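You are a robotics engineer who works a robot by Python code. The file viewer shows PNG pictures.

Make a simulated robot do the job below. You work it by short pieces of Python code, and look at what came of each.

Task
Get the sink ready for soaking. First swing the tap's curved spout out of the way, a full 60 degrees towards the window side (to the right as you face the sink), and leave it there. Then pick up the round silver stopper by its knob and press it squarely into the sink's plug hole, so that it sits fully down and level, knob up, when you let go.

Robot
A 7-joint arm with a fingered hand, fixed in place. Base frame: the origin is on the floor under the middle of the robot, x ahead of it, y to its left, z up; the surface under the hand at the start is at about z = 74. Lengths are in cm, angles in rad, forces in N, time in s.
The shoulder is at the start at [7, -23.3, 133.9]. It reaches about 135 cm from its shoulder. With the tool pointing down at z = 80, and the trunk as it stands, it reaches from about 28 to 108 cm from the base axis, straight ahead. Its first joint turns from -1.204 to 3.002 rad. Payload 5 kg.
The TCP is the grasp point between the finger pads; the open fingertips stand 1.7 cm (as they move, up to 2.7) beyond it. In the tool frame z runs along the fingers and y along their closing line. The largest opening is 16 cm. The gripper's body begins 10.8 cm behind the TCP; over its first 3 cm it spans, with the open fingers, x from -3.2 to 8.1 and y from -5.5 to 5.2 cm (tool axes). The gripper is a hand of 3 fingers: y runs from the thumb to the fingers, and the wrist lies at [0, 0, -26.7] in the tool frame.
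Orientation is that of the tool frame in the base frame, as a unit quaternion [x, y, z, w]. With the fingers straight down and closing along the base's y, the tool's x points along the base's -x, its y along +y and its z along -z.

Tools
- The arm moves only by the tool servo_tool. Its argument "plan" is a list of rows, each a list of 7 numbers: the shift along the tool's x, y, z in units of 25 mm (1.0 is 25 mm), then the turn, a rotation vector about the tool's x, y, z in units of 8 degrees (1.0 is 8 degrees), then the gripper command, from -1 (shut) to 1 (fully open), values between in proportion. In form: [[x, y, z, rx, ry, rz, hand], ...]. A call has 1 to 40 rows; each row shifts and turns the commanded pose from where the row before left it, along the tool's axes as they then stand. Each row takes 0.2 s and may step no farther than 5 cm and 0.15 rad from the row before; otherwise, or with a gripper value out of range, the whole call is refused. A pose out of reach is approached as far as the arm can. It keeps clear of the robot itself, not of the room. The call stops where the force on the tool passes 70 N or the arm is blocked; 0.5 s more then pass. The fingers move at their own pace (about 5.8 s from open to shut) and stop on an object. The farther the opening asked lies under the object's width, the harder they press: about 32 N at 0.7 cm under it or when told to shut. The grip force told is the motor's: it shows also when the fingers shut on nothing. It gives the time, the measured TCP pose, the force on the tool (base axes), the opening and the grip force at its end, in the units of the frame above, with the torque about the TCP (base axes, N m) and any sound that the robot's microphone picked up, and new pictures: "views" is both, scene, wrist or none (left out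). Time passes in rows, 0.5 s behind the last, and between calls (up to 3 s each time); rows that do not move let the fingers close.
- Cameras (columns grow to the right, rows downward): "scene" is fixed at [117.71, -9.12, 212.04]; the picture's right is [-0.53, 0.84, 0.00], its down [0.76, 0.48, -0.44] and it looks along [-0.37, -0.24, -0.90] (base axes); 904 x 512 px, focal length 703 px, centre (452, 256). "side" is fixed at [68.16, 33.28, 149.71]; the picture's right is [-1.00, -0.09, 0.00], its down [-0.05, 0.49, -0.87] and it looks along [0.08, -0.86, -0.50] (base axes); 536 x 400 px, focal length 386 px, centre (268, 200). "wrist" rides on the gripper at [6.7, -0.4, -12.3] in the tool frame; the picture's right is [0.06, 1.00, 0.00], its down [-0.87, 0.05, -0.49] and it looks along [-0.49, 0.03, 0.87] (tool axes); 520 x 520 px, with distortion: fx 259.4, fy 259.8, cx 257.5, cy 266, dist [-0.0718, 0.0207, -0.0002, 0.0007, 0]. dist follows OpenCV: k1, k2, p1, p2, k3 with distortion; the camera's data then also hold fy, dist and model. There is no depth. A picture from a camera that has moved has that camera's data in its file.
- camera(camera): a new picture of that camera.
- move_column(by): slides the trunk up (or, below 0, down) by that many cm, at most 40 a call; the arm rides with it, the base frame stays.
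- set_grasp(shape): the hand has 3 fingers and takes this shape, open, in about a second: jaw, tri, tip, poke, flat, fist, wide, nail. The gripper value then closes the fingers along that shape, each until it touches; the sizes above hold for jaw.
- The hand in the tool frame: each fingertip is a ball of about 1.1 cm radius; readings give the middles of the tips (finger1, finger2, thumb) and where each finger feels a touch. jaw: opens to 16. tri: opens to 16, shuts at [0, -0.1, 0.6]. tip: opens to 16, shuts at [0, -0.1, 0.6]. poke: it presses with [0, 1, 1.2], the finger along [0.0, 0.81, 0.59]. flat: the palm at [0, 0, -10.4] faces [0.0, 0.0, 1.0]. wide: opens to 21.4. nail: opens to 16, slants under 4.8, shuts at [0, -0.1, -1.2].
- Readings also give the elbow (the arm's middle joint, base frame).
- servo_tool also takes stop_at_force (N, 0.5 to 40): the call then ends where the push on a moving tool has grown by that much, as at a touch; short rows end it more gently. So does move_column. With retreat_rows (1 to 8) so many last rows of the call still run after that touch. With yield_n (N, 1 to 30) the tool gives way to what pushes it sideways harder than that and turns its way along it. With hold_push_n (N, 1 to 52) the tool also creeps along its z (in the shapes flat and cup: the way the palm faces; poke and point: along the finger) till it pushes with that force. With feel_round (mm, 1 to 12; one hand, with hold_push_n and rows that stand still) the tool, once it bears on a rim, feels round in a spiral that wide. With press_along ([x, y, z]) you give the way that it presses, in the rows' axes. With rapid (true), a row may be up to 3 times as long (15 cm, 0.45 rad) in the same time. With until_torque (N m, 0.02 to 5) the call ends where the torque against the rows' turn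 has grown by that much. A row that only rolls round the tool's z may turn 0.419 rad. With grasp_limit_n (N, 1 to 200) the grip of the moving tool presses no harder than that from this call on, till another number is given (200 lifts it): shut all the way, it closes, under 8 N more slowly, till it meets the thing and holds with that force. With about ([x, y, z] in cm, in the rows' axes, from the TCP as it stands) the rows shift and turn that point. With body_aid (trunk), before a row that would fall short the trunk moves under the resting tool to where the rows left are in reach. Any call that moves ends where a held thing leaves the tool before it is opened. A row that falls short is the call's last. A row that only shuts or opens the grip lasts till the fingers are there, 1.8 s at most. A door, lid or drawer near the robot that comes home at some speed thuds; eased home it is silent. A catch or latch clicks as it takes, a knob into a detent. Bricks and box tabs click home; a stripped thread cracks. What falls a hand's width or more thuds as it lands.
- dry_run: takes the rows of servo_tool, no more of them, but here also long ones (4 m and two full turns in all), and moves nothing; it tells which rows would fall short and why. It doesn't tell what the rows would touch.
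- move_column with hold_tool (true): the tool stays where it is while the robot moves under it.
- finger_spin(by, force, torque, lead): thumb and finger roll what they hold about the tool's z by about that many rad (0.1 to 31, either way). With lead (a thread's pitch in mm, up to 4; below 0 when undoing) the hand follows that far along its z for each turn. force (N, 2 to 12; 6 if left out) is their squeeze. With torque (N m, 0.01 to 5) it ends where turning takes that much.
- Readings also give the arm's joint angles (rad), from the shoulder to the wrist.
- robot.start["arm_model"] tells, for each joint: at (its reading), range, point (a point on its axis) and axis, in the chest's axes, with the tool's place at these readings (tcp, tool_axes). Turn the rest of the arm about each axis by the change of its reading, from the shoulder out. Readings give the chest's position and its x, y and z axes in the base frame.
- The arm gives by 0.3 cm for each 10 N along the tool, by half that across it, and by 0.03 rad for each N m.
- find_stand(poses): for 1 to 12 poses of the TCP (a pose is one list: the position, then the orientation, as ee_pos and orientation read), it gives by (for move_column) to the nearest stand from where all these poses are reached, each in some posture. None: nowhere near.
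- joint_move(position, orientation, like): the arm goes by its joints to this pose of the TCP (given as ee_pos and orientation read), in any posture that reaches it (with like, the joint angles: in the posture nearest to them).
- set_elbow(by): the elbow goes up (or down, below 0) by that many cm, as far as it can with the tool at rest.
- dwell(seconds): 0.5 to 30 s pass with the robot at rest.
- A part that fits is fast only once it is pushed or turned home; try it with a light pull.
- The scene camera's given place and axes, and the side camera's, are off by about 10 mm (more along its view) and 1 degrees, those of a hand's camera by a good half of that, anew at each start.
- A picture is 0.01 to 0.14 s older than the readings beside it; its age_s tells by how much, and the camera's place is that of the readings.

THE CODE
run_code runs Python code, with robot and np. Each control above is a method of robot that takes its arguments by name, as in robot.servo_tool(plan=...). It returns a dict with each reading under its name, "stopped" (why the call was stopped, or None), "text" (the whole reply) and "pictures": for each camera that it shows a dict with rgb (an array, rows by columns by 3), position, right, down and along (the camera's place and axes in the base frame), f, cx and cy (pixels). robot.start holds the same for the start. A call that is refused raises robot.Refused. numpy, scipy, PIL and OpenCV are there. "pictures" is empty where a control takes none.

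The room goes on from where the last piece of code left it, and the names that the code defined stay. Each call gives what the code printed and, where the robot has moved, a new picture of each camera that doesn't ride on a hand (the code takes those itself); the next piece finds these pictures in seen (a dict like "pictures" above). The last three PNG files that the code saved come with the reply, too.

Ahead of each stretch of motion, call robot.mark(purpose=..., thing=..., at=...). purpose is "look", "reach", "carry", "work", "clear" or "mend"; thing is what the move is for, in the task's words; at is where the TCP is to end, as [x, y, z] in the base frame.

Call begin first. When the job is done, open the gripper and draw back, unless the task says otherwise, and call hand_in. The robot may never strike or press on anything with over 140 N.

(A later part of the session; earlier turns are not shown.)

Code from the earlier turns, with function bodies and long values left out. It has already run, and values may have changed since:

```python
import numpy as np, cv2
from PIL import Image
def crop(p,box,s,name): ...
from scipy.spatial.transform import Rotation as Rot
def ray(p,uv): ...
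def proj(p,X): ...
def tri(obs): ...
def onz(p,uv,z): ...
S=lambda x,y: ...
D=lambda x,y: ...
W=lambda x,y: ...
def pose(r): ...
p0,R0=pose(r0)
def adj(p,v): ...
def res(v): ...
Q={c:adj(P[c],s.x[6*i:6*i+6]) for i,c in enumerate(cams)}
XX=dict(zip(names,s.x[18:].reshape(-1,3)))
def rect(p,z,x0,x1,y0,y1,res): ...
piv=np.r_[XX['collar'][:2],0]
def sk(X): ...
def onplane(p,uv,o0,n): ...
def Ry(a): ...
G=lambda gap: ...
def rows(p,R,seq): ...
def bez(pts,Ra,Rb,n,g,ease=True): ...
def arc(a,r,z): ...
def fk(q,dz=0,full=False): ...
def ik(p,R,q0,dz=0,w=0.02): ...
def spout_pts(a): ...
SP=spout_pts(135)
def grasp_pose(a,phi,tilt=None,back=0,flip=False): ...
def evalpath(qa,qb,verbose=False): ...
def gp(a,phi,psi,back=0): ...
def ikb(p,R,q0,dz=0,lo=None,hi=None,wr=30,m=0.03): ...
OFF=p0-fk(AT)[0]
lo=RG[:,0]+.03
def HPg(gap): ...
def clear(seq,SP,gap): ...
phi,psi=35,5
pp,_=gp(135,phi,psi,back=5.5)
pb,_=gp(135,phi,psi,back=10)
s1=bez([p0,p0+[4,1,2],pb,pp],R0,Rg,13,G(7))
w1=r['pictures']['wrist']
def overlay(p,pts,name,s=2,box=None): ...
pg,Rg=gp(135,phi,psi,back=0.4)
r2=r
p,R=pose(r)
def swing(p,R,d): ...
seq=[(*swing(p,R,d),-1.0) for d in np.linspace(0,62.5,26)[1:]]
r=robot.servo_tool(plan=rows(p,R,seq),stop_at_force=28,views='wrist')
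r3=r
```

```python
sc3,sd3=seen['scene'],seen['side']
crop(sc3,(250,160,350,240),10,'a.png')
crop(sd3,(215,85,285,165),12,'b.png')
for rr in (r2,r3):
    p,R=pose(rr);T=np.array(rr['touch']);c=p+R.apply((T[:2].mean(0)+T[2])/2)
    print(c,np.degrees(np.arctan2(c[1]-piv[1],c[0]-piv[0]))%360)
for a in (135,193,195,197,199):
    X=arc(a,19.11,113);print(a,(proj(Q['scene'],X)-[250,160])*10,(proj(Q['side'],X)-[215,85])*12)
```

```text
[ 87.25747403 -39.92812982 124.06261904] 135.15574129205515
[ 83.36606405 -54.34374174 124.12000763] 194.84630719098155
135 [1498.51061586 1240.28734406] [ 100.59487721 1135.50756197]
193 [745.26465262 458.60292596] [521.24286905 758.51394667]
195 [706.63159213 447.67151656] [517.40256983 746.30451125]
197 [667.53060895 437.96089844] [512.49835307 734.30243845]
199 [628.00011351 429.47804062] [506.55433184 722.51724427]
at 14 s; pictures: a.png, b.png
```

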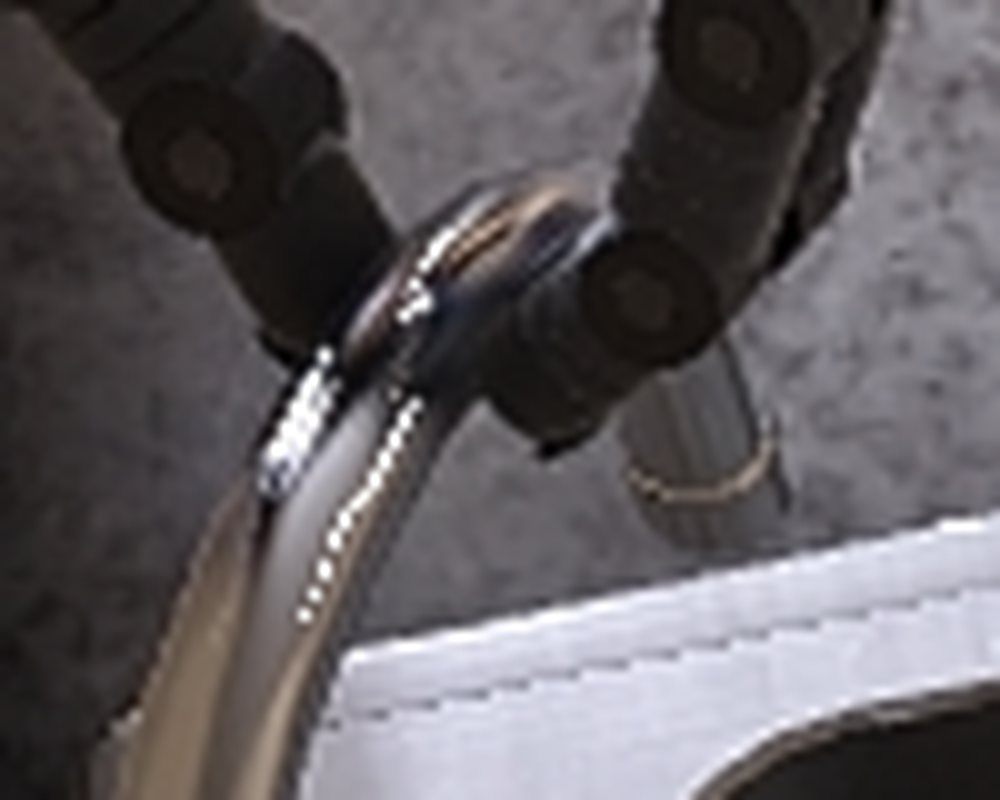

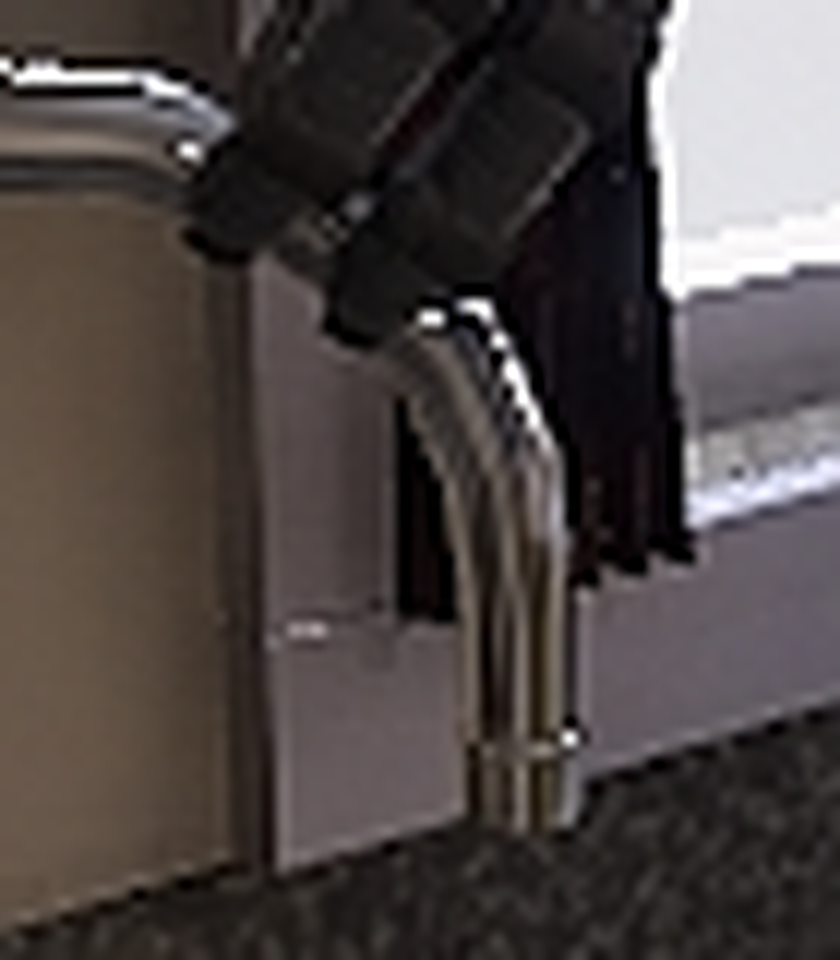

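```python
p,R=pose(r)
seq=[(*swing(p,R,d),-1.0) for d in np.linspace(0,2.5,4)[1:]]
robot.mark(purpose='work',thing="tap's curved spout",at=[float(x) for x in seq[-1][0]])
r=robot.servo_tool(plan=rows(p,R,seq),stop_at_force=8,views='both')
print(r['text']);r4=r
p,R=pose(r);T=np.array(r['touch']);c=p+R.apply((T[:2].mean(0)+T[2])/2)
print(c,np.degrees(np.arctan2(c[1]-piv[1],c[0]-piv[0]))%360)
crop(r['pictures']['scene'],(250,160,350,240),10,'a.png')
```

```text
t: 15.7
ee_pos: [83.27, -54.96, 124.6]
orientation: [-0.179, 0.937, 0.096, 0.286]
force: [-3.5, 7.4, 0.1]
wrist_torque: [0.0, 0.04, 0.02]
finger_gap: 1.86
gripper_force: 14.2
shape: jaw
fingertips: [[1.52, 2.41, 0.83], [-1.56, 2.31, 0.73], [0.07, -1.56, 0.29]]
touch: [[1.62, 1.8, 0.73], [-1.44, 1.56, 0.74], [-0.06, -0.63, 0.35]]
joint angles: [-0.56, 1.983, 0.644, 1.716, -0.908, 0.353, 0.234]
elbow: [22.47, -73.86, 153.3]
joints allow a turn about the tool's z of: [2.793, -3.665]
trunk travel left (down, up): [-73.0, 21.0]
chest position: [0.48, -0.67, 133.93]
chest axes: [[1.0, -0.0002, -0.0029], [0.0003, 1.0, 0.0052], [0.0029, -0.0052, 1.0]]
stopped in row 3: the force on the tool changed by as much as was asked; the commanded pose now lies on the row's line, as far along as the tool got
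[ 83.32552092 -54.32949228 124.18825531] 194.75434324145425
at 16 s; pictures: scene, side, a.png
```

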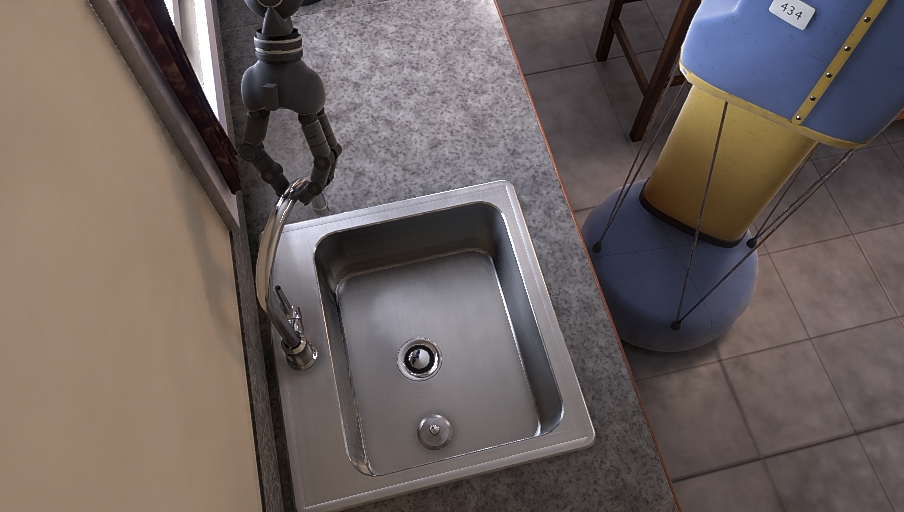

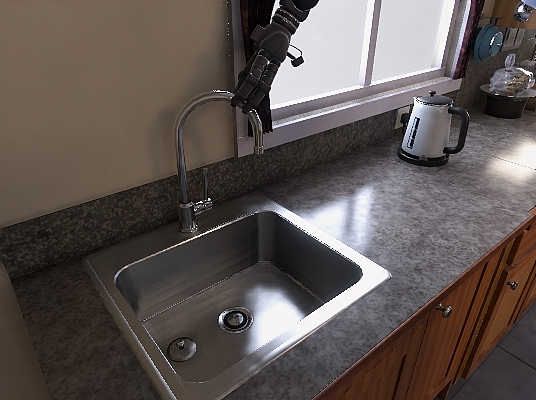

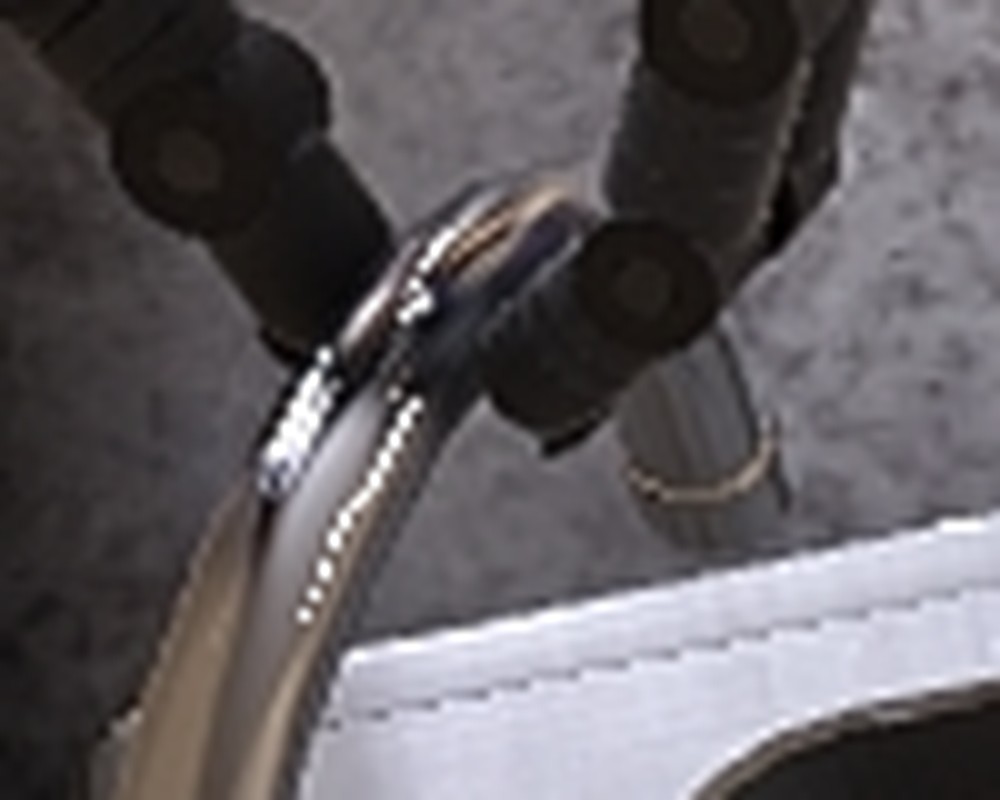

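```python
SP=spout_pts(195)
qc=np.array(r['joint angles']);p,R=pose(r)
print(fk(qc)[0]+OFF-p)
HP=HPg(5)
def track(q,seq,dz=0):
    for pp_,R_,g in seq: q,e,rr=ikb(pp_,R_,q,dz)
    return q,e
pr=p-R.apply([0,0,6])
for A,RA in [(pr,R),([72,-52,126],R),([66,-50,120],R),([62,-50,112],Ry(200)*Rot.from_rotvec([0,-.3,0])),([66,-48,112],Ry(200)*Rot.from_rotvec([0,-.5,0])),([58,-52,106],Ry(200))]:
    A=np.array(A,float)
    qa,e=track(qc,bez([p,pr,A],R,RA,5,0));print('A',A.round(0),qa.round(2),round(e,2))
    for B in [[70,-35,102],[80,-28,100],[92,-26,98]]:
        for q1 in [0.8,1.5]:
            qb,e,rr=ikb(np.array(B,float),Ry(205),np.array([q1,.8,-q1,1.6,-1.3,0,0]))
            print('    B',B,qb.round(2),round(e,2),evalpath(qa,qb))
```

```text
[0.23935168 0.19110202 0.22551376]
A [ 80. -57. 130.] [-0.45  1.95  0.64  1.72 -1.02  0.4   0.2 ] 0.0
    B [70, -35, 102] [ 1.87  0.94 -1.89  1.95 -1.44  0.14  0.56] 0.0 [20.2  4.   6.5  4.2]
    B [70, -35, 102] [ 1.87  0.94 -1.89  1.95 -1.44  0.14  0.56] 0.0 [20.2  4.   6.5  4.2]
    B [80, -28, 100] [ 1.77  0.74 -1.82  1.69 -1.44  0.13  0.51] 0.0 [25.2  6.3  6.5  2.9]
    B [80, -28, 100] [ 1.77  0.74 -1.82  1.69 -1.44  0.13  0.51] 0.0 [25.2  6.3  6.5  2.9]
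    B [92, -26, 98] [ 1.7   0.55 -1.81  1.3  -1.44  0.15  0.31] 0.0 [32.  11.3  3.8  0.3]
    B [92, -26, 98] [ 1.7   0.55 -1.81  1.3  -1.44  0.15  0.31] 0.0 [32.  11.3  3.8  0.3]
A [ 72. -52. 126.] [-0.33  1.79  0.64  1.97 -1.12  0.27  0.29] 0.0
    B [70, -35, 102] [ 1.87  0.94 -1.89  1.95 -1.44  0.14  0.56] 0.0 [12.3  2.7  8.2 13.6]
    B [70, -35, 102] [ 1.87  0.94 -1.89  1.95 -1.44  0.14  0.56] 0.0 [12.3  2.7  8.2 13.6]
    B [80, -28, 100] [ 1.77  0.74 -1.82  1.69 -1.44  0.13  0.51] 0.0 [16.8  4.4  8.2 12.3]
    B [80, -28, 100] [ 1.77  0.74 -1.82  1.69 -1.44  0.13  0.51] 0.0 [16.8  4.4  8.2 12.3]
    B [92, -26, 98] [ 1.7   0.55 -1.81  1.3  -1.44  0.15  0.31] 0.0 [22.4  8.7  4.7  9.3]
    B [92, -26, 98] [ 1.7   0.55 -1.81  1.3  -1.44  0.15  0.31] 0.0 [22.4  8.7  4.7  9.3]
A [ 66. -50. 120.] [-0.31  1.62  0.66  2.14 -1.22  0.15  0.31] 0.0
    B [70, -35, 102] [ 1.87  0.94 -1.89  1.95 -1.44  0.14  0.56] 0.0 [ 6.6  2.5 12.5 20. ]
    B [70, -35, 102] [ 1.87  0.94 -1.89  1.95 -1.44  0.14  0.56] 0.0 [ 6.6  2.5 12.5 20. ]
    B [80, -28, 100] [ 1.77  0.74 -1.82  1.69 -1.44  0.13  0.51] 0.0 [10.6  4.  12.5 18.8]
    B [80, -28, 100] [ 1.77  0.74 -1.82  1.69 -1.44  0.13  0.51] 0.0 [10.6  4.  12.5 18.8]
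    B [92, -26, 98] [ 1.7   0.55 -1.81  1.3  -1.44  0.15  0.31] 0.0 [15.6  8.   8.3 15.8]
    B [92, -26, 98] [ 1.7   0.55 -1.81  1.3  -1.44  0.15  0.31] 0.0 [15.6  8.   8.3 15.8]
A [ 62. -50. 112.] [-0.39  1.83  0.52  2.18 -1.24  0.14  0.43] 0.0
    B [70, -35, 102] [ 1.87  0.94 -1.89  1.95 -1.44  0.14  0.56] 0.0 [11.2  5.7 16.6 22. ]
    B [70, -35, 102] [ 1.87  0.94 -1.89  1.95 -1.44  0.14  0.56] 0.0 [11.2  5.7 16.6 22. ]
    B [80, -28, 100] [ 1.77  0.74 -1.82  1.69 -1.44  0.13  0.51] 0.0 [14.2  7.6 14.9 20.6]
    B [80, -28, 100] [ 1.77  0.74 -1.82  1.69 -1.44  0.13  0.51] 0.0 [14.2  7.6 14.9 20.6]
    B [92, -26, 98] [ 1.7   0.55 -1.81  1.3  -1.44  0.15  0.31] 0.0 [19.3 11.9  8.6 15.7]
    B [92, -26, 98] [ 1.7   0.55 -1.81  1.3  -1.44  0.15  0.31] 0.0 [19.3 11.9  8.6 15.7]
A [ 66. -48. 112.] [-0.43  1.74  0.56  2.2  -1.11  0.01  0.41] 0.0
    B [70, -35, 102] [ 1.87  0.94 -1.89  1.95 -1.44  0.14  0.56] 0.0 [10.2  5.6 13.1 20.8]
    B [70, -35, 102] [ 1.87  0.94 -1.89  1.95 -1.44  0.14  0.56] 0.0 [10.2  5.6 13.1 20.8]
    B [80, -28, 100] [ 1.77  0.74 -1.82  1.69 -1.44  0.13  0.51] 0.0 [13.7  7.6 13.1 19.5]
    B [80, -28, 100] [ 1.77  0.74 -1.82  1.69 -1.44  0.13  0.51] 0.0 [13.7  7.6 13.1 19.5]
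    B [92, -26, 98] [ 1.7   0.55 -1.81  1.3  -1.44  0.15  0.31] 0.0 [19.1 12.2  9.6 16.5]
    B [92, -26, 98] [ 1.7   0.55 -1.81  1.3  -1.44  0.15  0.31] 0.0 [19.1 12.2  9.6 16.5]
A [ 58. -52. 106.] [-0.52  2.01  0.43  2.12 -1.26  0.25  0.44] 0.0
    B [70, -35, 102] [ 1.87  0.94 -1.89  1.95 -1.44  0.14  0.56] 0.0 [12.5  9.1 19.1 22.1]
    B [70, -35, 102] [ 1.87  0.94 -1.89  1.95 -1.44  0.14  0.56] 0.0 [12.5  9.1 19.1 22.1]
    B [80, -28, 100] [ 1.77  0.74 -1.82  1.69 -1.44  0.13  0.51] 0.0 [15.6 11.4 14.1 20.6]
    B [80, -28, 100] [ 1.77  0.74 -1.82  1.69 -1.44  0.13  0.51] 0.0 [15.6 11.4 14.1 20.6]
    B [92, -26, 98] [ 1.7   0.55 -1.81  1.3  -1.44  0.15  0.31] 0.0 [21.2 15.9  9.3 14.3]
    B [92, -26, 98] [ 1.7   0.55 -1.81  1.3  -1.44  0.15  0.31] 0.0 [21.2 15.9  9.3 14.3]
at 16 s; pictures: none, as the robot has not moved
```

```python
def poly(way,step=4.0,g=0):
    seq=[]
    for (a,Ra),(b,Rb) in zip(way,way[1:]):
        n=int(max(1,np.ceil(np.linalg.norm(np.array(b)-a)/step),np.ceil((Ra.inv()*Rb).magnitude()/0.13)))
        seq+=bez([a,b],Ra,Rb,n,g,ease=False)
    return seq
for A,tl in [([72,-45,120],.4),([66,-50,112],.5),([62,-55,110],.4),([58,-55,104],.0),([52,-55,102],0),([60,-60,112],.6),([50,-60,100],0)]:
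    way=[(p,R),(pr,R),(np.array(A,float),Ry(200)*Rot.from_rotvec([0,-tl,0])),(np.array([90,-28,98.]),Ry(210)),(np.array([94,-25.4,77.]),Ry(210))]
    seq=poly(way);print(A,len(seq),robot.dry_run(plan=rows(p,R,seq))['text'].split('\n')[0])
```

```text
[72, -45, 120] 22 would fall short: row 16, 17, 18, 19, 20, 21, 22 (row 16: joint 1, 2 at its end (1 is at the shoulder); short by 3.2 cm and 0.052 rad; another posture of the arm reaches the last pose; with body_aid the robot looks for a place from which the rows are in reach)
[66, -50, 112] 23 would fall short: row 17, 18, 19, 20, 21, 22, 23 (row 17: joint 1, 2 at its end (1 is at the shoulder); short by 2.9 cm and 0.052 rad; another posture of the arm reaches the last pose; with body_aid the robot looks for a place from which the rows are in reach)
[62, -55, 110] 26 would fall short: row 20, 21, 22, 23, 24, 25, 26 (row 20: joint 1, 2 at its end (1 is at the shoulder); short by 3.4 cm and 0.035 rad; another posture of the arm reaches the last pose; with body_aid the robot looks for a place from which the rows are in reach)
[58, -55, 104] 28 would fall short: row 21, 22, 23, 24, 25, 26, 27, 28 (row 21: joint 1, 2 at its end (1 is at the shoulder); short by 0.6 cm and 0.0 rad; another posture of the arm reaches the last pose; with body_aid the robot looks for a place from which the rows are in reach)
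[52, -55, 102] 30 would fall short: row 23, 24, 25, 26, 27, 28, 29, 30 (row 23: joint 1, 2 at its end (1 is at the shoulder); short by 0.5 cm and 0.0 rad; another posture of the arm reaches the last pose; with body_aid the robot looks for a place from which the rows are in reach)
[60, -60, 112] 27 would fall short: row 21, 22, 23, 24, 25, 26, 27 (row 21: joint 1, 2 at its end (1 is at the shoulder); short by 3.1 cm and 0.052 rad; another posture of the arm reaches the last pose; with body_aid the robot looks for a place from which the rows are in reach)
[50, -60, 100] 32 would fall short: row 25, 26, 27, 28, 29, 30, 31, 32 (row 25: joint 1, 2 at its end (1 is at the shoulder); short by 0.6 cm and 0.0 rad; another posture of the arm reaches the last pose; with body_aid the robot looks for a place from which the rows are in reach)
at 16 s; pictures: scene, side
```

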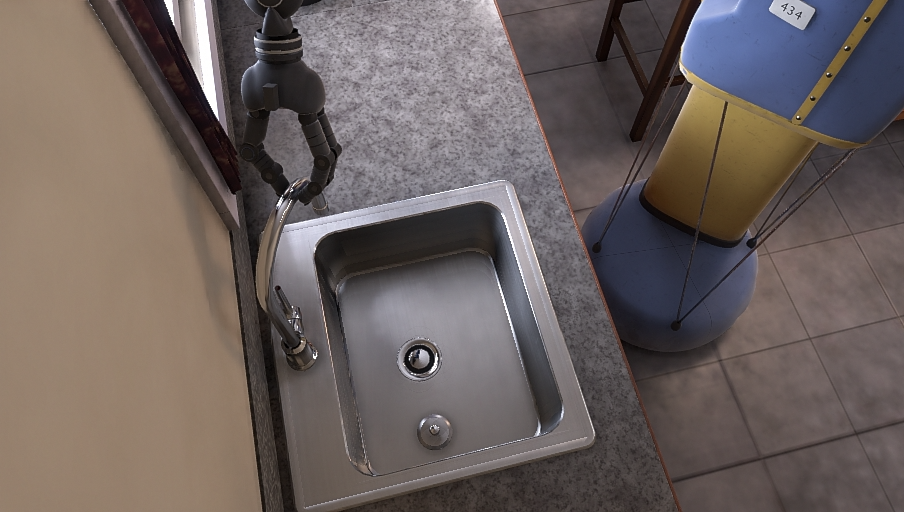

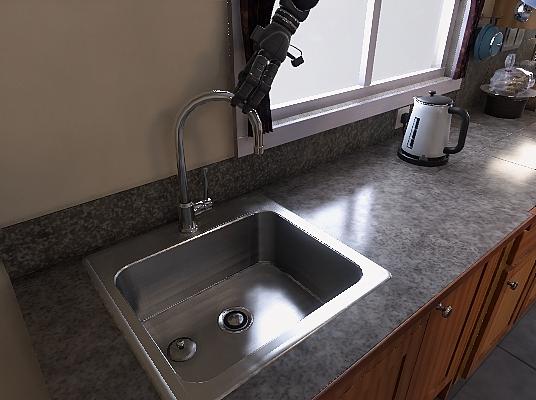

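```python
p,R=pose(r)
A=np.array([68,-51,126.])
seq=[(p,R,G(5.5))]+bez([p,p-R.apply([0,0,7]),np.array([73,-56,130.]),A],R,R,10,G(5.5))
print([clear([s_],SP,5.5) for s_ in seq])
t=robot.dry_run(plan=rows(p,R,seq))['text'];print(t)
assert 'every row' in t and clear(seq,SP,5.5)>3
robot.mark(purpose='clear',thing="tap's curved spout",at=[float(x) for x in A])
r=robot.servo_tool(plan=rows(p,R,seq),views='both');r5=r
print(r['text'])
crop(r['pictures']['scene'],(250,160,350,240),10,'a.png')
overlay(r['pictures']['wrist'],np.r_[SP,[XX['drain'],XX['knob']]],'b.png')
qa=np.array(r['joint angles'])
for B in [[76,-32,104],[80,-30,102],[85,-28,102],[85,-28,98]]:
  for tl in (0,.15,.3):
    qb,e,rr=ikb(np.array(B,float),Ry(210)*Rot.from_rotvec([0,-tl,0]),np.array([1.3,.8,-1.3,1.6,-1.3,0,0]),m=.08)
    print('    B',B,tl,qb.round(2),round(e,2),evalpath(qa,qb))
```

```text
[np.float64(3.4), np.float64(3.3), np.float64(4.0), np.float64(5.2), np.float64(6.1), np.float64(7.0), np.float64(8.0), np.float64(8.9), np.float64(9.7), np.float64(10.5), np.float64(11.0)]
every row is in reach
fingertips at the last pose, as now bent (base frame): [[66.6, -48.9, 124.7], [69.0, -48.3, 126.5], [69.1, -52.4, 125.7]]
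t: 21.3
ee_pos: [68.15, -50.84, 126.09]
orientation: [-0.172, 0.937, 0.092, 0.289]
force: [0.2, 1.3, 0.4]
wrist_torque: [-0.02, 0.01, -0.01]
finger_gap: 5.53
gripper_force: 0.1
shape: jaw
fingertips: [[1.56, 3.81, 0.64], [-1.5, 3.77, 0.76], [0.01, -3.97, 0.49]]
joint angles: [-0.257, 1.73, 0.635, 2.068, -1.197, 0.229, 0.335]
elbow: [12.42, -78.48, 143.89]
joints allow a turn about the tool's z of: [2.618, -3.316]
trunk travel left (down, up): [-72.9, 21.1]
chest position: [0.38, -0.77, 133.89]
chest axes: [[1.0, 0.0, -0.0024], [0.0, 1.0, 0.0061], [0.0024, -0.0061, 1.0]]
    B [76, -32, 104] 0 [ 1.93  0.81 -1.97  1.81 -1.39  0.21  0.45] 0.0 [11.1  3.6 11.4 16.7]
    B [76, -32, 104] 0.15 [ 1.8   0.93 -1.76  1.9  -1.39  0.06  0.45] 0.0 [11.   1.9 11.2 16.6]
    B [76, -32, 104] 0.3 [ 1.59  1.03 -1.49  1.98 -1.39 -0.07  0.42] 0.0 [11.   0.7 10.7 16.3]
    B [80, -30, 102] 0 [ 1.86  0.75 -1.93  1.7  -1.39  0.19  0.41] 0.0 [12.6  4.  10.6 16. ]
    B [80, -30, 102] 0.15 [ 1.73  0.86 -1.72  1.79 -1.39  0.04  0.41] 0.0 [12.5  2.2 10.5 15.8]
    B [80, -30, 102] 0.3 [ 1.53  0.95 -1.45  1.88 -1.39 -0.11  0.39] 0.0 [12.6  0.9  9.8 15.4]
    B [85, -28, 102] 0 [ 1.84  0.66 -1.93  1.56 -1.39  0.22  0.36] 0.0 [14.7  5.6  8.7 15. ]
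    B [85, -28, 102] 0.15 [ 1.71  0.77 -1.71  1.66 -1.39  0.05  0.36] 0.0 [14.2  3.3  8.3 14.6]
    B [85, -28, 102] 0.3 [ 1.53  0.86 -1.45  1.75 -1.39 -0.11  0.34] 0.0 [14.2  1.8  8.1 14.1]
    B [85, -28, 98] 0 [ 1.76  0.67 -1.88  1.54 -1.39  0.15  0.35] 0.0 [14.8  4.4  8.3 14.7]
    B [85, -28, 98] 0.15 [ 1.62  0.78 -1.65  1.64 -1.39 -0.02  0.34] 0.0 [14.7  2.3  7.9 14.2]
    B [85, -28, 98] 0.3 [ 1.42  0.86 -1.37  1.73 -1.39 -0.18  0.31] 0.0 [14.8  1.   7.7 13.6]
at 21 s; pictures: scene, side, a.png, b.png
```

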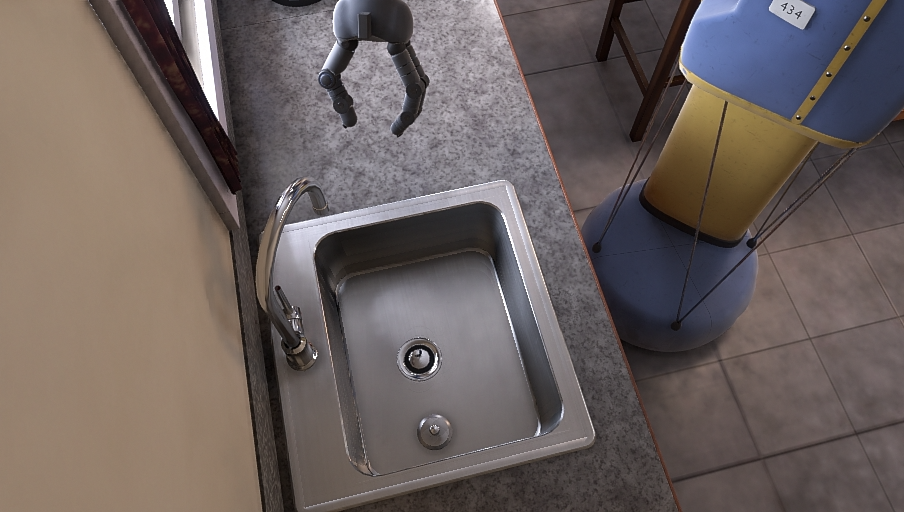

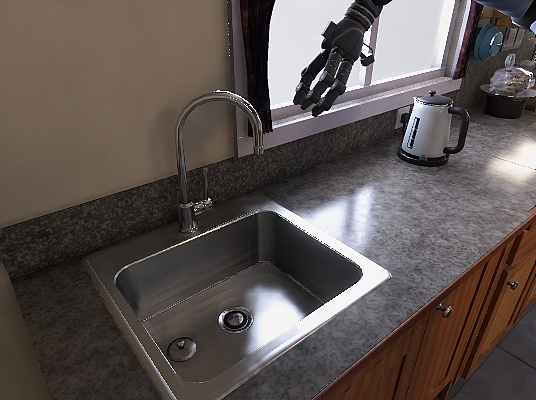

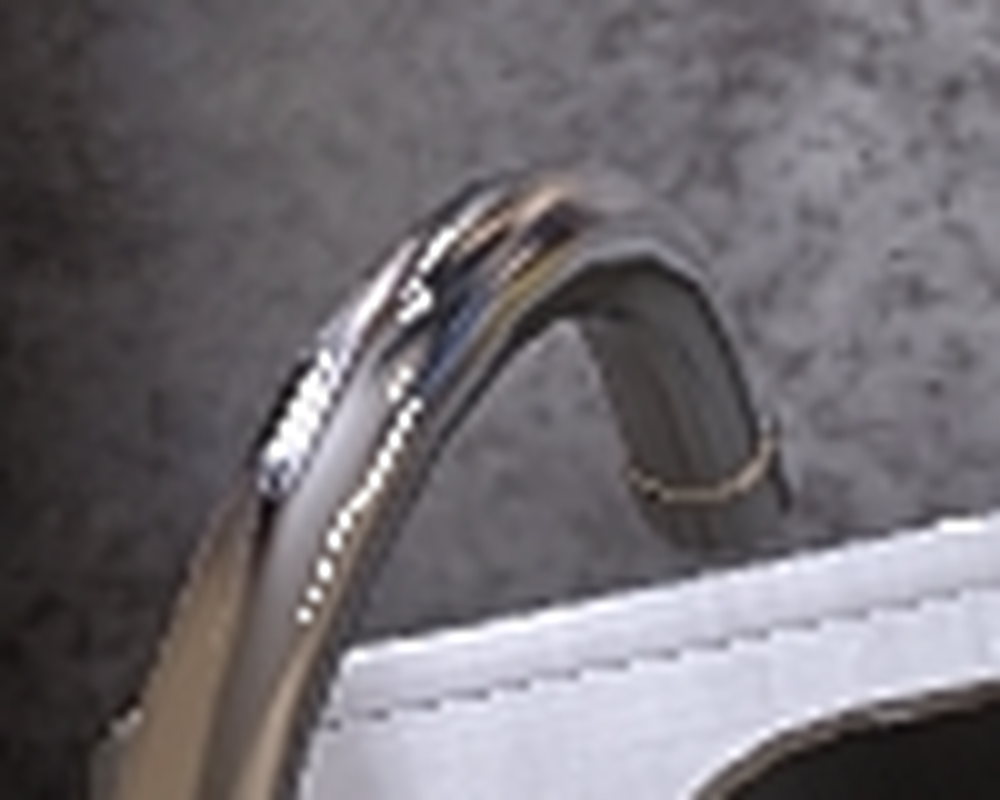

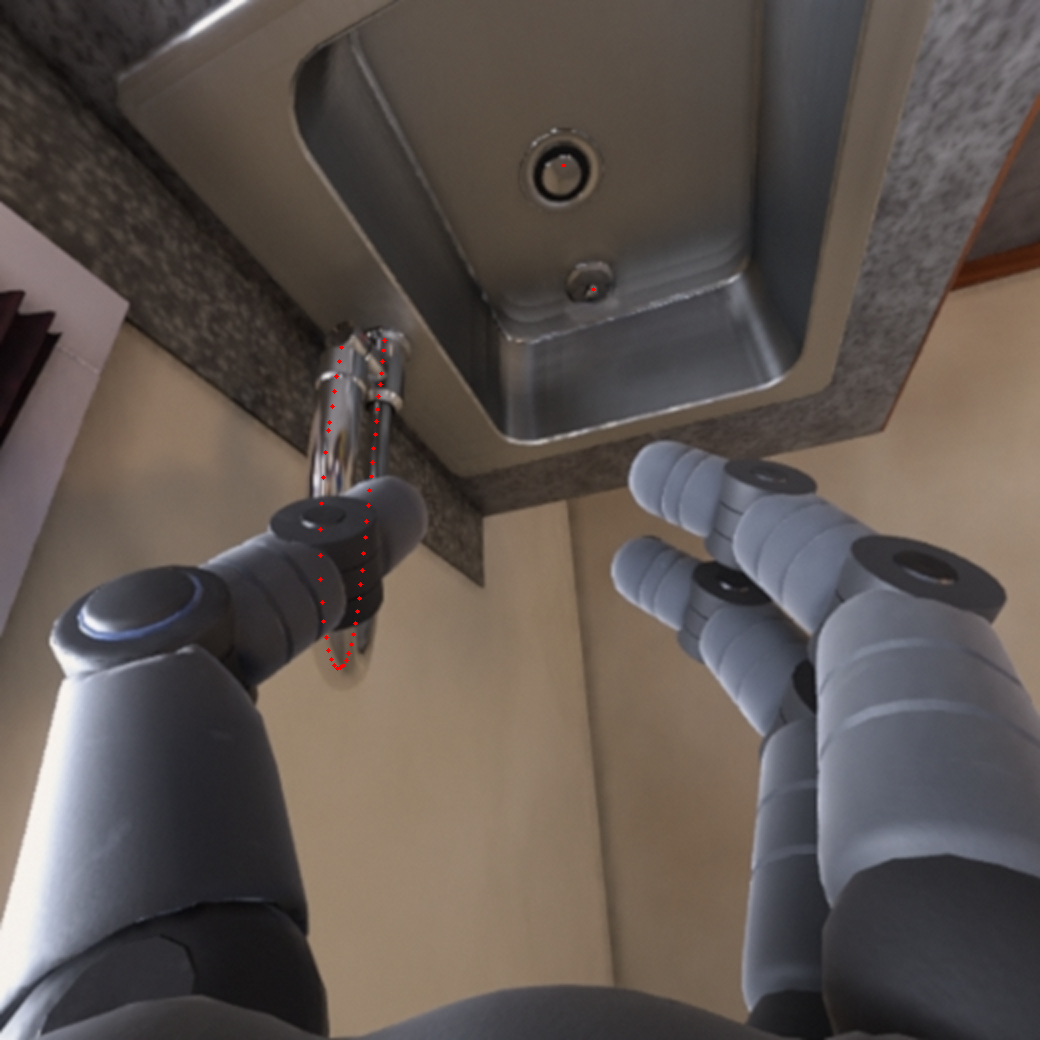

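```python
B=np.array([78,-30,101.]);RB=Ry(212)*Rot.from_rotvec([0,-.17,0])
qb,e,rr=ikb(B,RB,np.array([1.3,.8,-1.3,1.6,-1.3,0,0]),m=.12)
ev=evalpath(qa,qb);print(qb.round(2),ev)
dm=np.full(len(HP)+2,99.)
for t in np.linspace(0,1,41):
    p_,R_,J=fk(qa+(qb-qa)*t,full=True);H=np.r_[p_+HP@R_.T,J[4:6]]+OFF
    dm=np.minimum(dm,np.linalg.norm(H[:,None]-SP[None],axis=2).min(1))
print(dm.round(1))
assert ev[0]<15 and ev[1]<3.5 and dm.min()>9.5 and dm[6:].min()>10
robot.mark(purpose='reach',thing='round silver stopper',at=[94.0,-25.4,76.3])
r=robot.joint_move(position=[float(x) for x in B],orientation=[float(x) for x in RB.as_quat()],like=[float(x) for x in qb])
print(r['text']);r6=r
w6=robot.camera(camera='wrist')['pictures']['wrist']
overlay(w6,[XX['drain'],XX['knob']],'a.png')
print(proj(w6,[XX['drain'],XX['knob']]))
```

```text
[ 1.74  0.9  -1.74  1.86 -1.35  0.02  0.41] [11.7  1.4 10.8 16.2]
[14.4 12.1 10.2 16.6 14.2 10.8 16.2 11.2 19.3 10.7 14.4 15.4 19.1 15.4]
t: 31.0
ee_pos: [78.01, -29.99, 101.0]
orientation: [-0.275, 0.958, 0.026, 0.082]
force: [0.0, -0.1, 0.2]
wrist_torque: [-0.01, 0.0, 0.0]
finger_gap: 5.53
gripper_force: 0.0
shape: jaw
fingertips: [[1.56, 3.81, 0.64], [-1.5, 3.77, 0.76], [0.01, -3.97, 0.49]]
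joint angles: [-0.833, 2.559, 0.449, 1.922, -0.625, 0.262, 0.625]
elbow: [44.65, -52.76, 163.6]
trunk travel left (down, up): [-72.9, 21.1]
chest position: [0.61, -0.49, 133.72]
chest axes: [[1.0, 0.0001, -0.0044], [0.0, 1.0, 0.0042], [0.0044, -0.0042, 1.0]]
[[202.95873629 142.26017532]
 [224.52738588 240.37874979]]
at 31 s; pictures: scene, side, a.png
```

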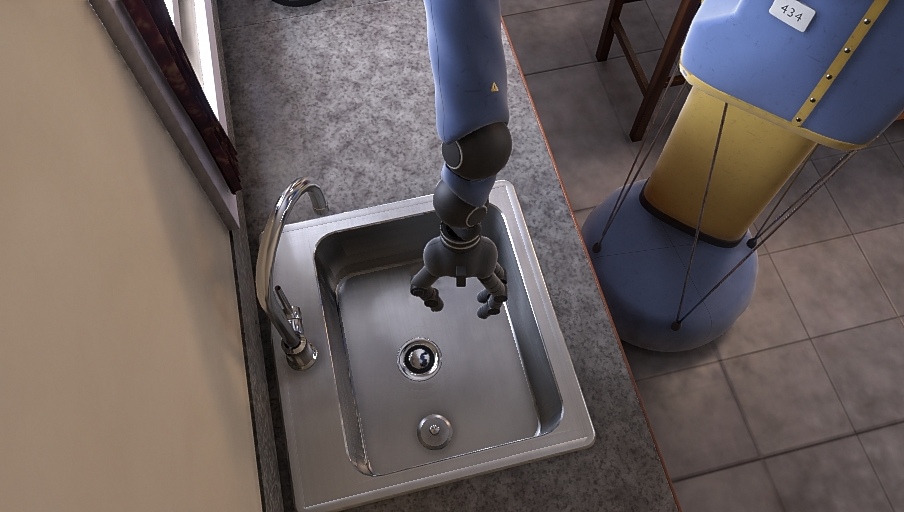

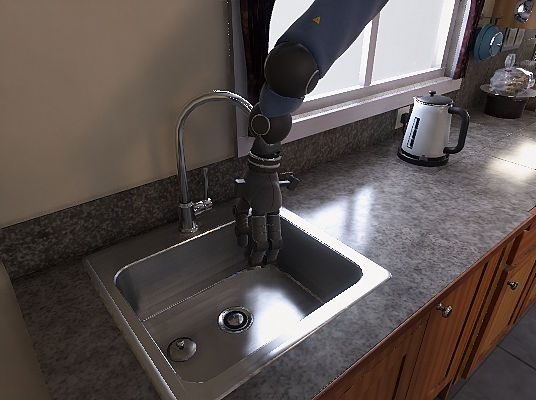

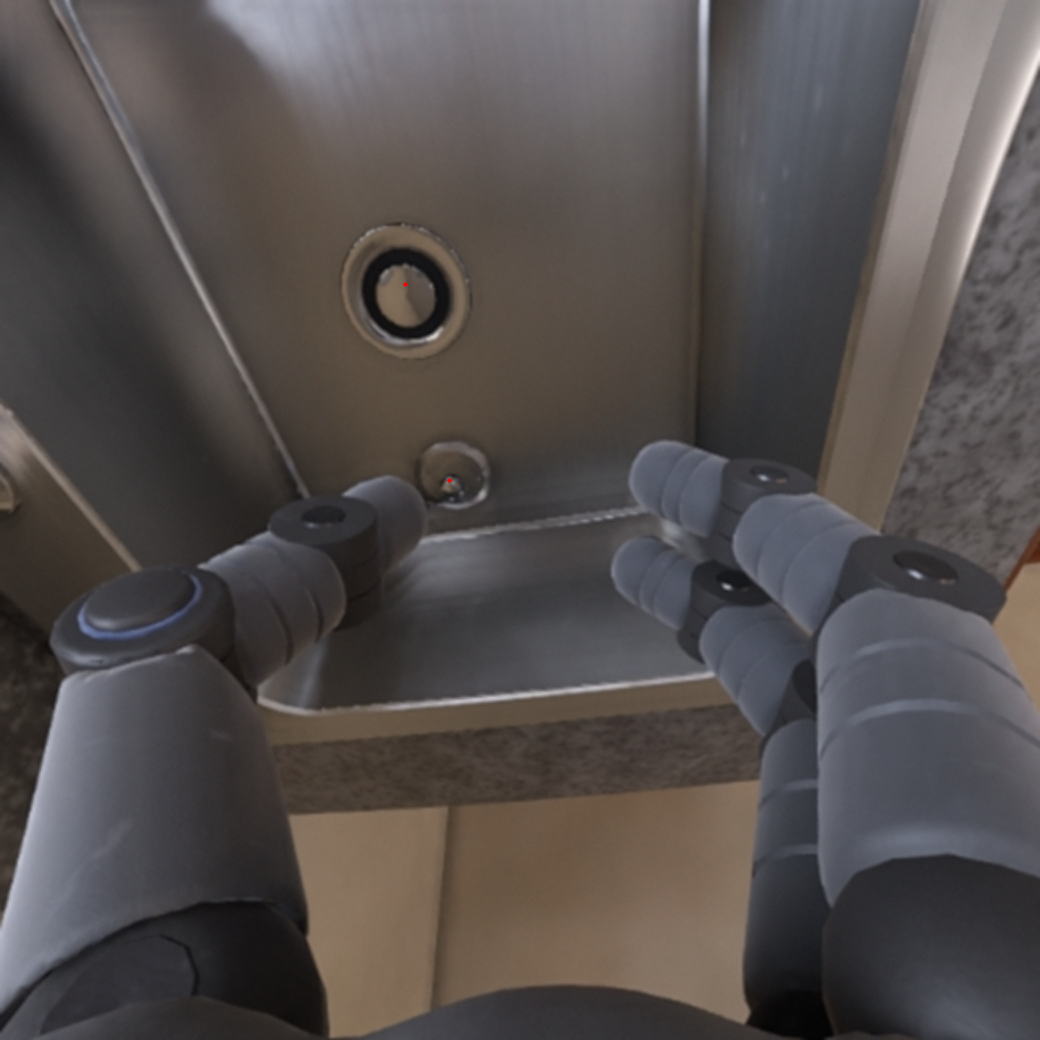

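```python
def avg(c,n=6):
    L=[robot.camera(camera=c)['pictures'][c] for i in range(n)]
    q=dict(L[-1]);q['rgb']=np.mean([np.asarray(x['rgb'],float) for x in L],0);return q
w6=avg('wrist');sd6=avg('side');sc6=avg('scene')
def cropg(p,box,s,name,gain=1.6):
    q=dict(p);q['rgb']=np.clip(np.asarray(p['rgb'],float)*gain,0,255);crop(q,box,s,name)
cropg(w6,(200,212,256,264),16,'a.png');cropg(sd6,(160,330,204,368),20,'b.png',2.2);cropg(w6,(160,100,246,190),10,'c.png',1.3)
qn=np.array(r['joint angles'])
print(evalpath(qa,qb,True))
print(track(qa,bez([A,B],R,RB,8,0)))
for dz in [-25,-30,-33,-36,-40,-44]:
    q,e,rr=ikb(np.array([94,-25.4,76.3]),Ry(220),qn,dz,lo=lo,wr=2)
    print(dz,q.round(2),round(e,2),rr.round(1),fk(q,dz,full=True)[2][3:5].round(0).tolist(),fk(q,dz)[1][:,2].round(2))
```

```text
0.0 [ 68. -50. 126.] [-21.  22. 126.] z [ 0.51  0.27 -0.82] elbow [ 13. -78. 144.] wrist [-36.  26. 148.]
0.05 [ 67. -52. 124.] [-23.  20. 124.] z [ 0.51  0.27 -0.82] elbow [ 11. -79. 142.] wrist [-37.  25. 146.]
0.1 [ 67. -53. 122.] [-24.  20. 122.] z [ 0.5   0.28 -0.82] elbow [ 11. -79. 139.] wrist [-39.  24. 144.]
0.15 [ 67. -54. 120.] [-25.  19. 120.] z [ 0.49  0.3  -0.82] elbow [ 10. -79. 137.] wrist [-40.  23. 141.]
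0.2 [ 67. -54. 117.] [-25.  19. 117.] z [ 0.48  0.32 -0.82] elbow [ 11. -79. 135.] wrist [-40.  22. 139.]
0.25 [ 67. -54. 115.] [-24.  20. 115.] z [ 0.46  0.34 -0.82] elbow [ 11. -79. 132.] wrist [-39.  22. 136.]
0.3 [ 67. -53. 112.] [-23.  20. 112.] z [ 0.44  0.37 -0.82] elbow [ 12. -79. 130.] wrist [-38.  22. 134.]
0.35 [ 68. -51. 110.] [-22.  21. 110.] z [ 0.42  0.39 -0.82] elbow [ 14. -79. 128.] wrist [-37.  21. 132.]
0.4 [ 69. -49. 108.] [-20.  22. 108.] z [ 0.4   0.42 -0.82] elbow [ 16. -78. 126.] wrist [-35.  21. 130.]
0.45 [ 69. -47. 106.] [-17.  23. 106.] z [ 0.37  0.44 -0.82] elbow [ 18. -78. 125.] wrist [-33.  22. 128.]
0.5 [ 70. -44. 105.] [-15.  24. 105.] z [ 0.34  0.45 -0.83] elbow [ 20. -77. 124.] wrist [-30.  22. 127.]
0.55 [ 71. -41. 103.] [-12.  26. 103.] z [ 0.3   0.46 -0.83] elbow [ 23. -76. 124.] wrist [-27.  23. 126.]
0.6 [ 72. -38. 102.] [-10.  27. 102.] z [ 0.27  0.46 -0.84] elbow [ 26. -75. 123.] wrist [-24.  23. 125.]
0.65 [ 73. -36. 101.] [ -7.  28. 101.] z [ 0.24  0.46 -0.86] elbow [ 29. -74. 124.] wrist [-21.  24. 124.]
0.7 [ 73. -33. 101.] [ -5.  29. 101.] z [ 0.21  0.44 -0.88] elbow [ 31. -73. 125.] wrist [-17.  25. 124.]
0.75 [ 74. -31. 100.] [ -3.  30. 100.] z [ 0.18  0.41 -0.9 ] elbow [ 34. -72. 126.] wrist [-14.  26. 124.]
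0.8 [ 75. -30. 100.] [ -2.  31. 100.] z [ 0.16  0.36 -0.92] elbow [ 37. -71. 128.] wrist [-12.  27. 125.]
0.85 [ 75. -29. 100.] [ -1.  31. 100.] z [ 0.14  0.31 -0.94] elbow [ 39. -69. 130.] wrist [ -9.  28. 125.]
0.9 [ 76. -28. 100.] [  0.  31. 100.] z [ 0.14  0.25 -0.96] elbow [ 41. -68. 133.] wrist [ -7.  29. 126.]
0.95 [ 77. -29. 101.] [  0.  31. 101.] z [ 0.14  0.17 -0.98] elbow [ 43. -66. 136.] wrist [ -5.  30. 127.]
1.0 [ 77. -29. 101.] [  0.  29. 101.] z [ 0.14  0.09 -0.99] elbow [ 44. -65. 140.] wrist [ -4.  30. 128.]
[11.7  1.4 10.8 16.2]
(array([-0.9352282 ,  2.43897943,  0.66000837,  1.9064798 , -0.83475132,  0.21356225,  0.55340171]), np.float64(1.9831247252179016e-07))
-25 [-1.12  2.54  0.82  1.55 -0.78  0.29  0.3 ] 0.05 [  0.1 -17.5  -0. ] [[51.0, -53.0, 127.0], [83.0, -30.0, 111.0]] [ 0.23  0.19 -0.95]
-30 [-1.12  2.54  0.94  1.51 -0.97  0.33  0.24] 0.03 [  0.2 -14.4  -0. ] [[51.0, -53.0, 123.0], [84.0, -29.0, 111.0]] [ 0.19  0.16 -0.97]
-33 [-1.12  2.54  1.    1.48 -1.07  0.35  0.21] 0.03 [  0.3 -13.2  -0. ] [[51.0, -53.0, 120.0], [85.0, -28.0, 111.0]] [ 0.18  0.14 -0.97]
-36 [-1.12  2.54  1.07  1.45 -1.15  0.35  0.18] 0.03 [  0.4 -12.4   0. ] [[51.0, -53.0, 117.0], [85.0, -27.0, 111.0]] [ 0.17  0.13 -0.98]
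-40 [-1.12  2.54  1.15  1.42 -1.26  0.35  0.14] 0.02 [  0.6 -12.    0. ] [[51.0, -52.0, 113.0], [85.0, -27.0, 111.0]] [ 0.17  0.13 -0.98]
-44 [-1.12  2.54  1.24  1.39 -1.35  0.34  0.1 ] 0.02 [  0.8 -12.2   0. ] [[51.0, -52.0, 110.0], [85.0, -27.0, 111.0]] [ 0.17  0.13 -0.98]
at 31 s; pictures: a.png, b.png, c.png
```

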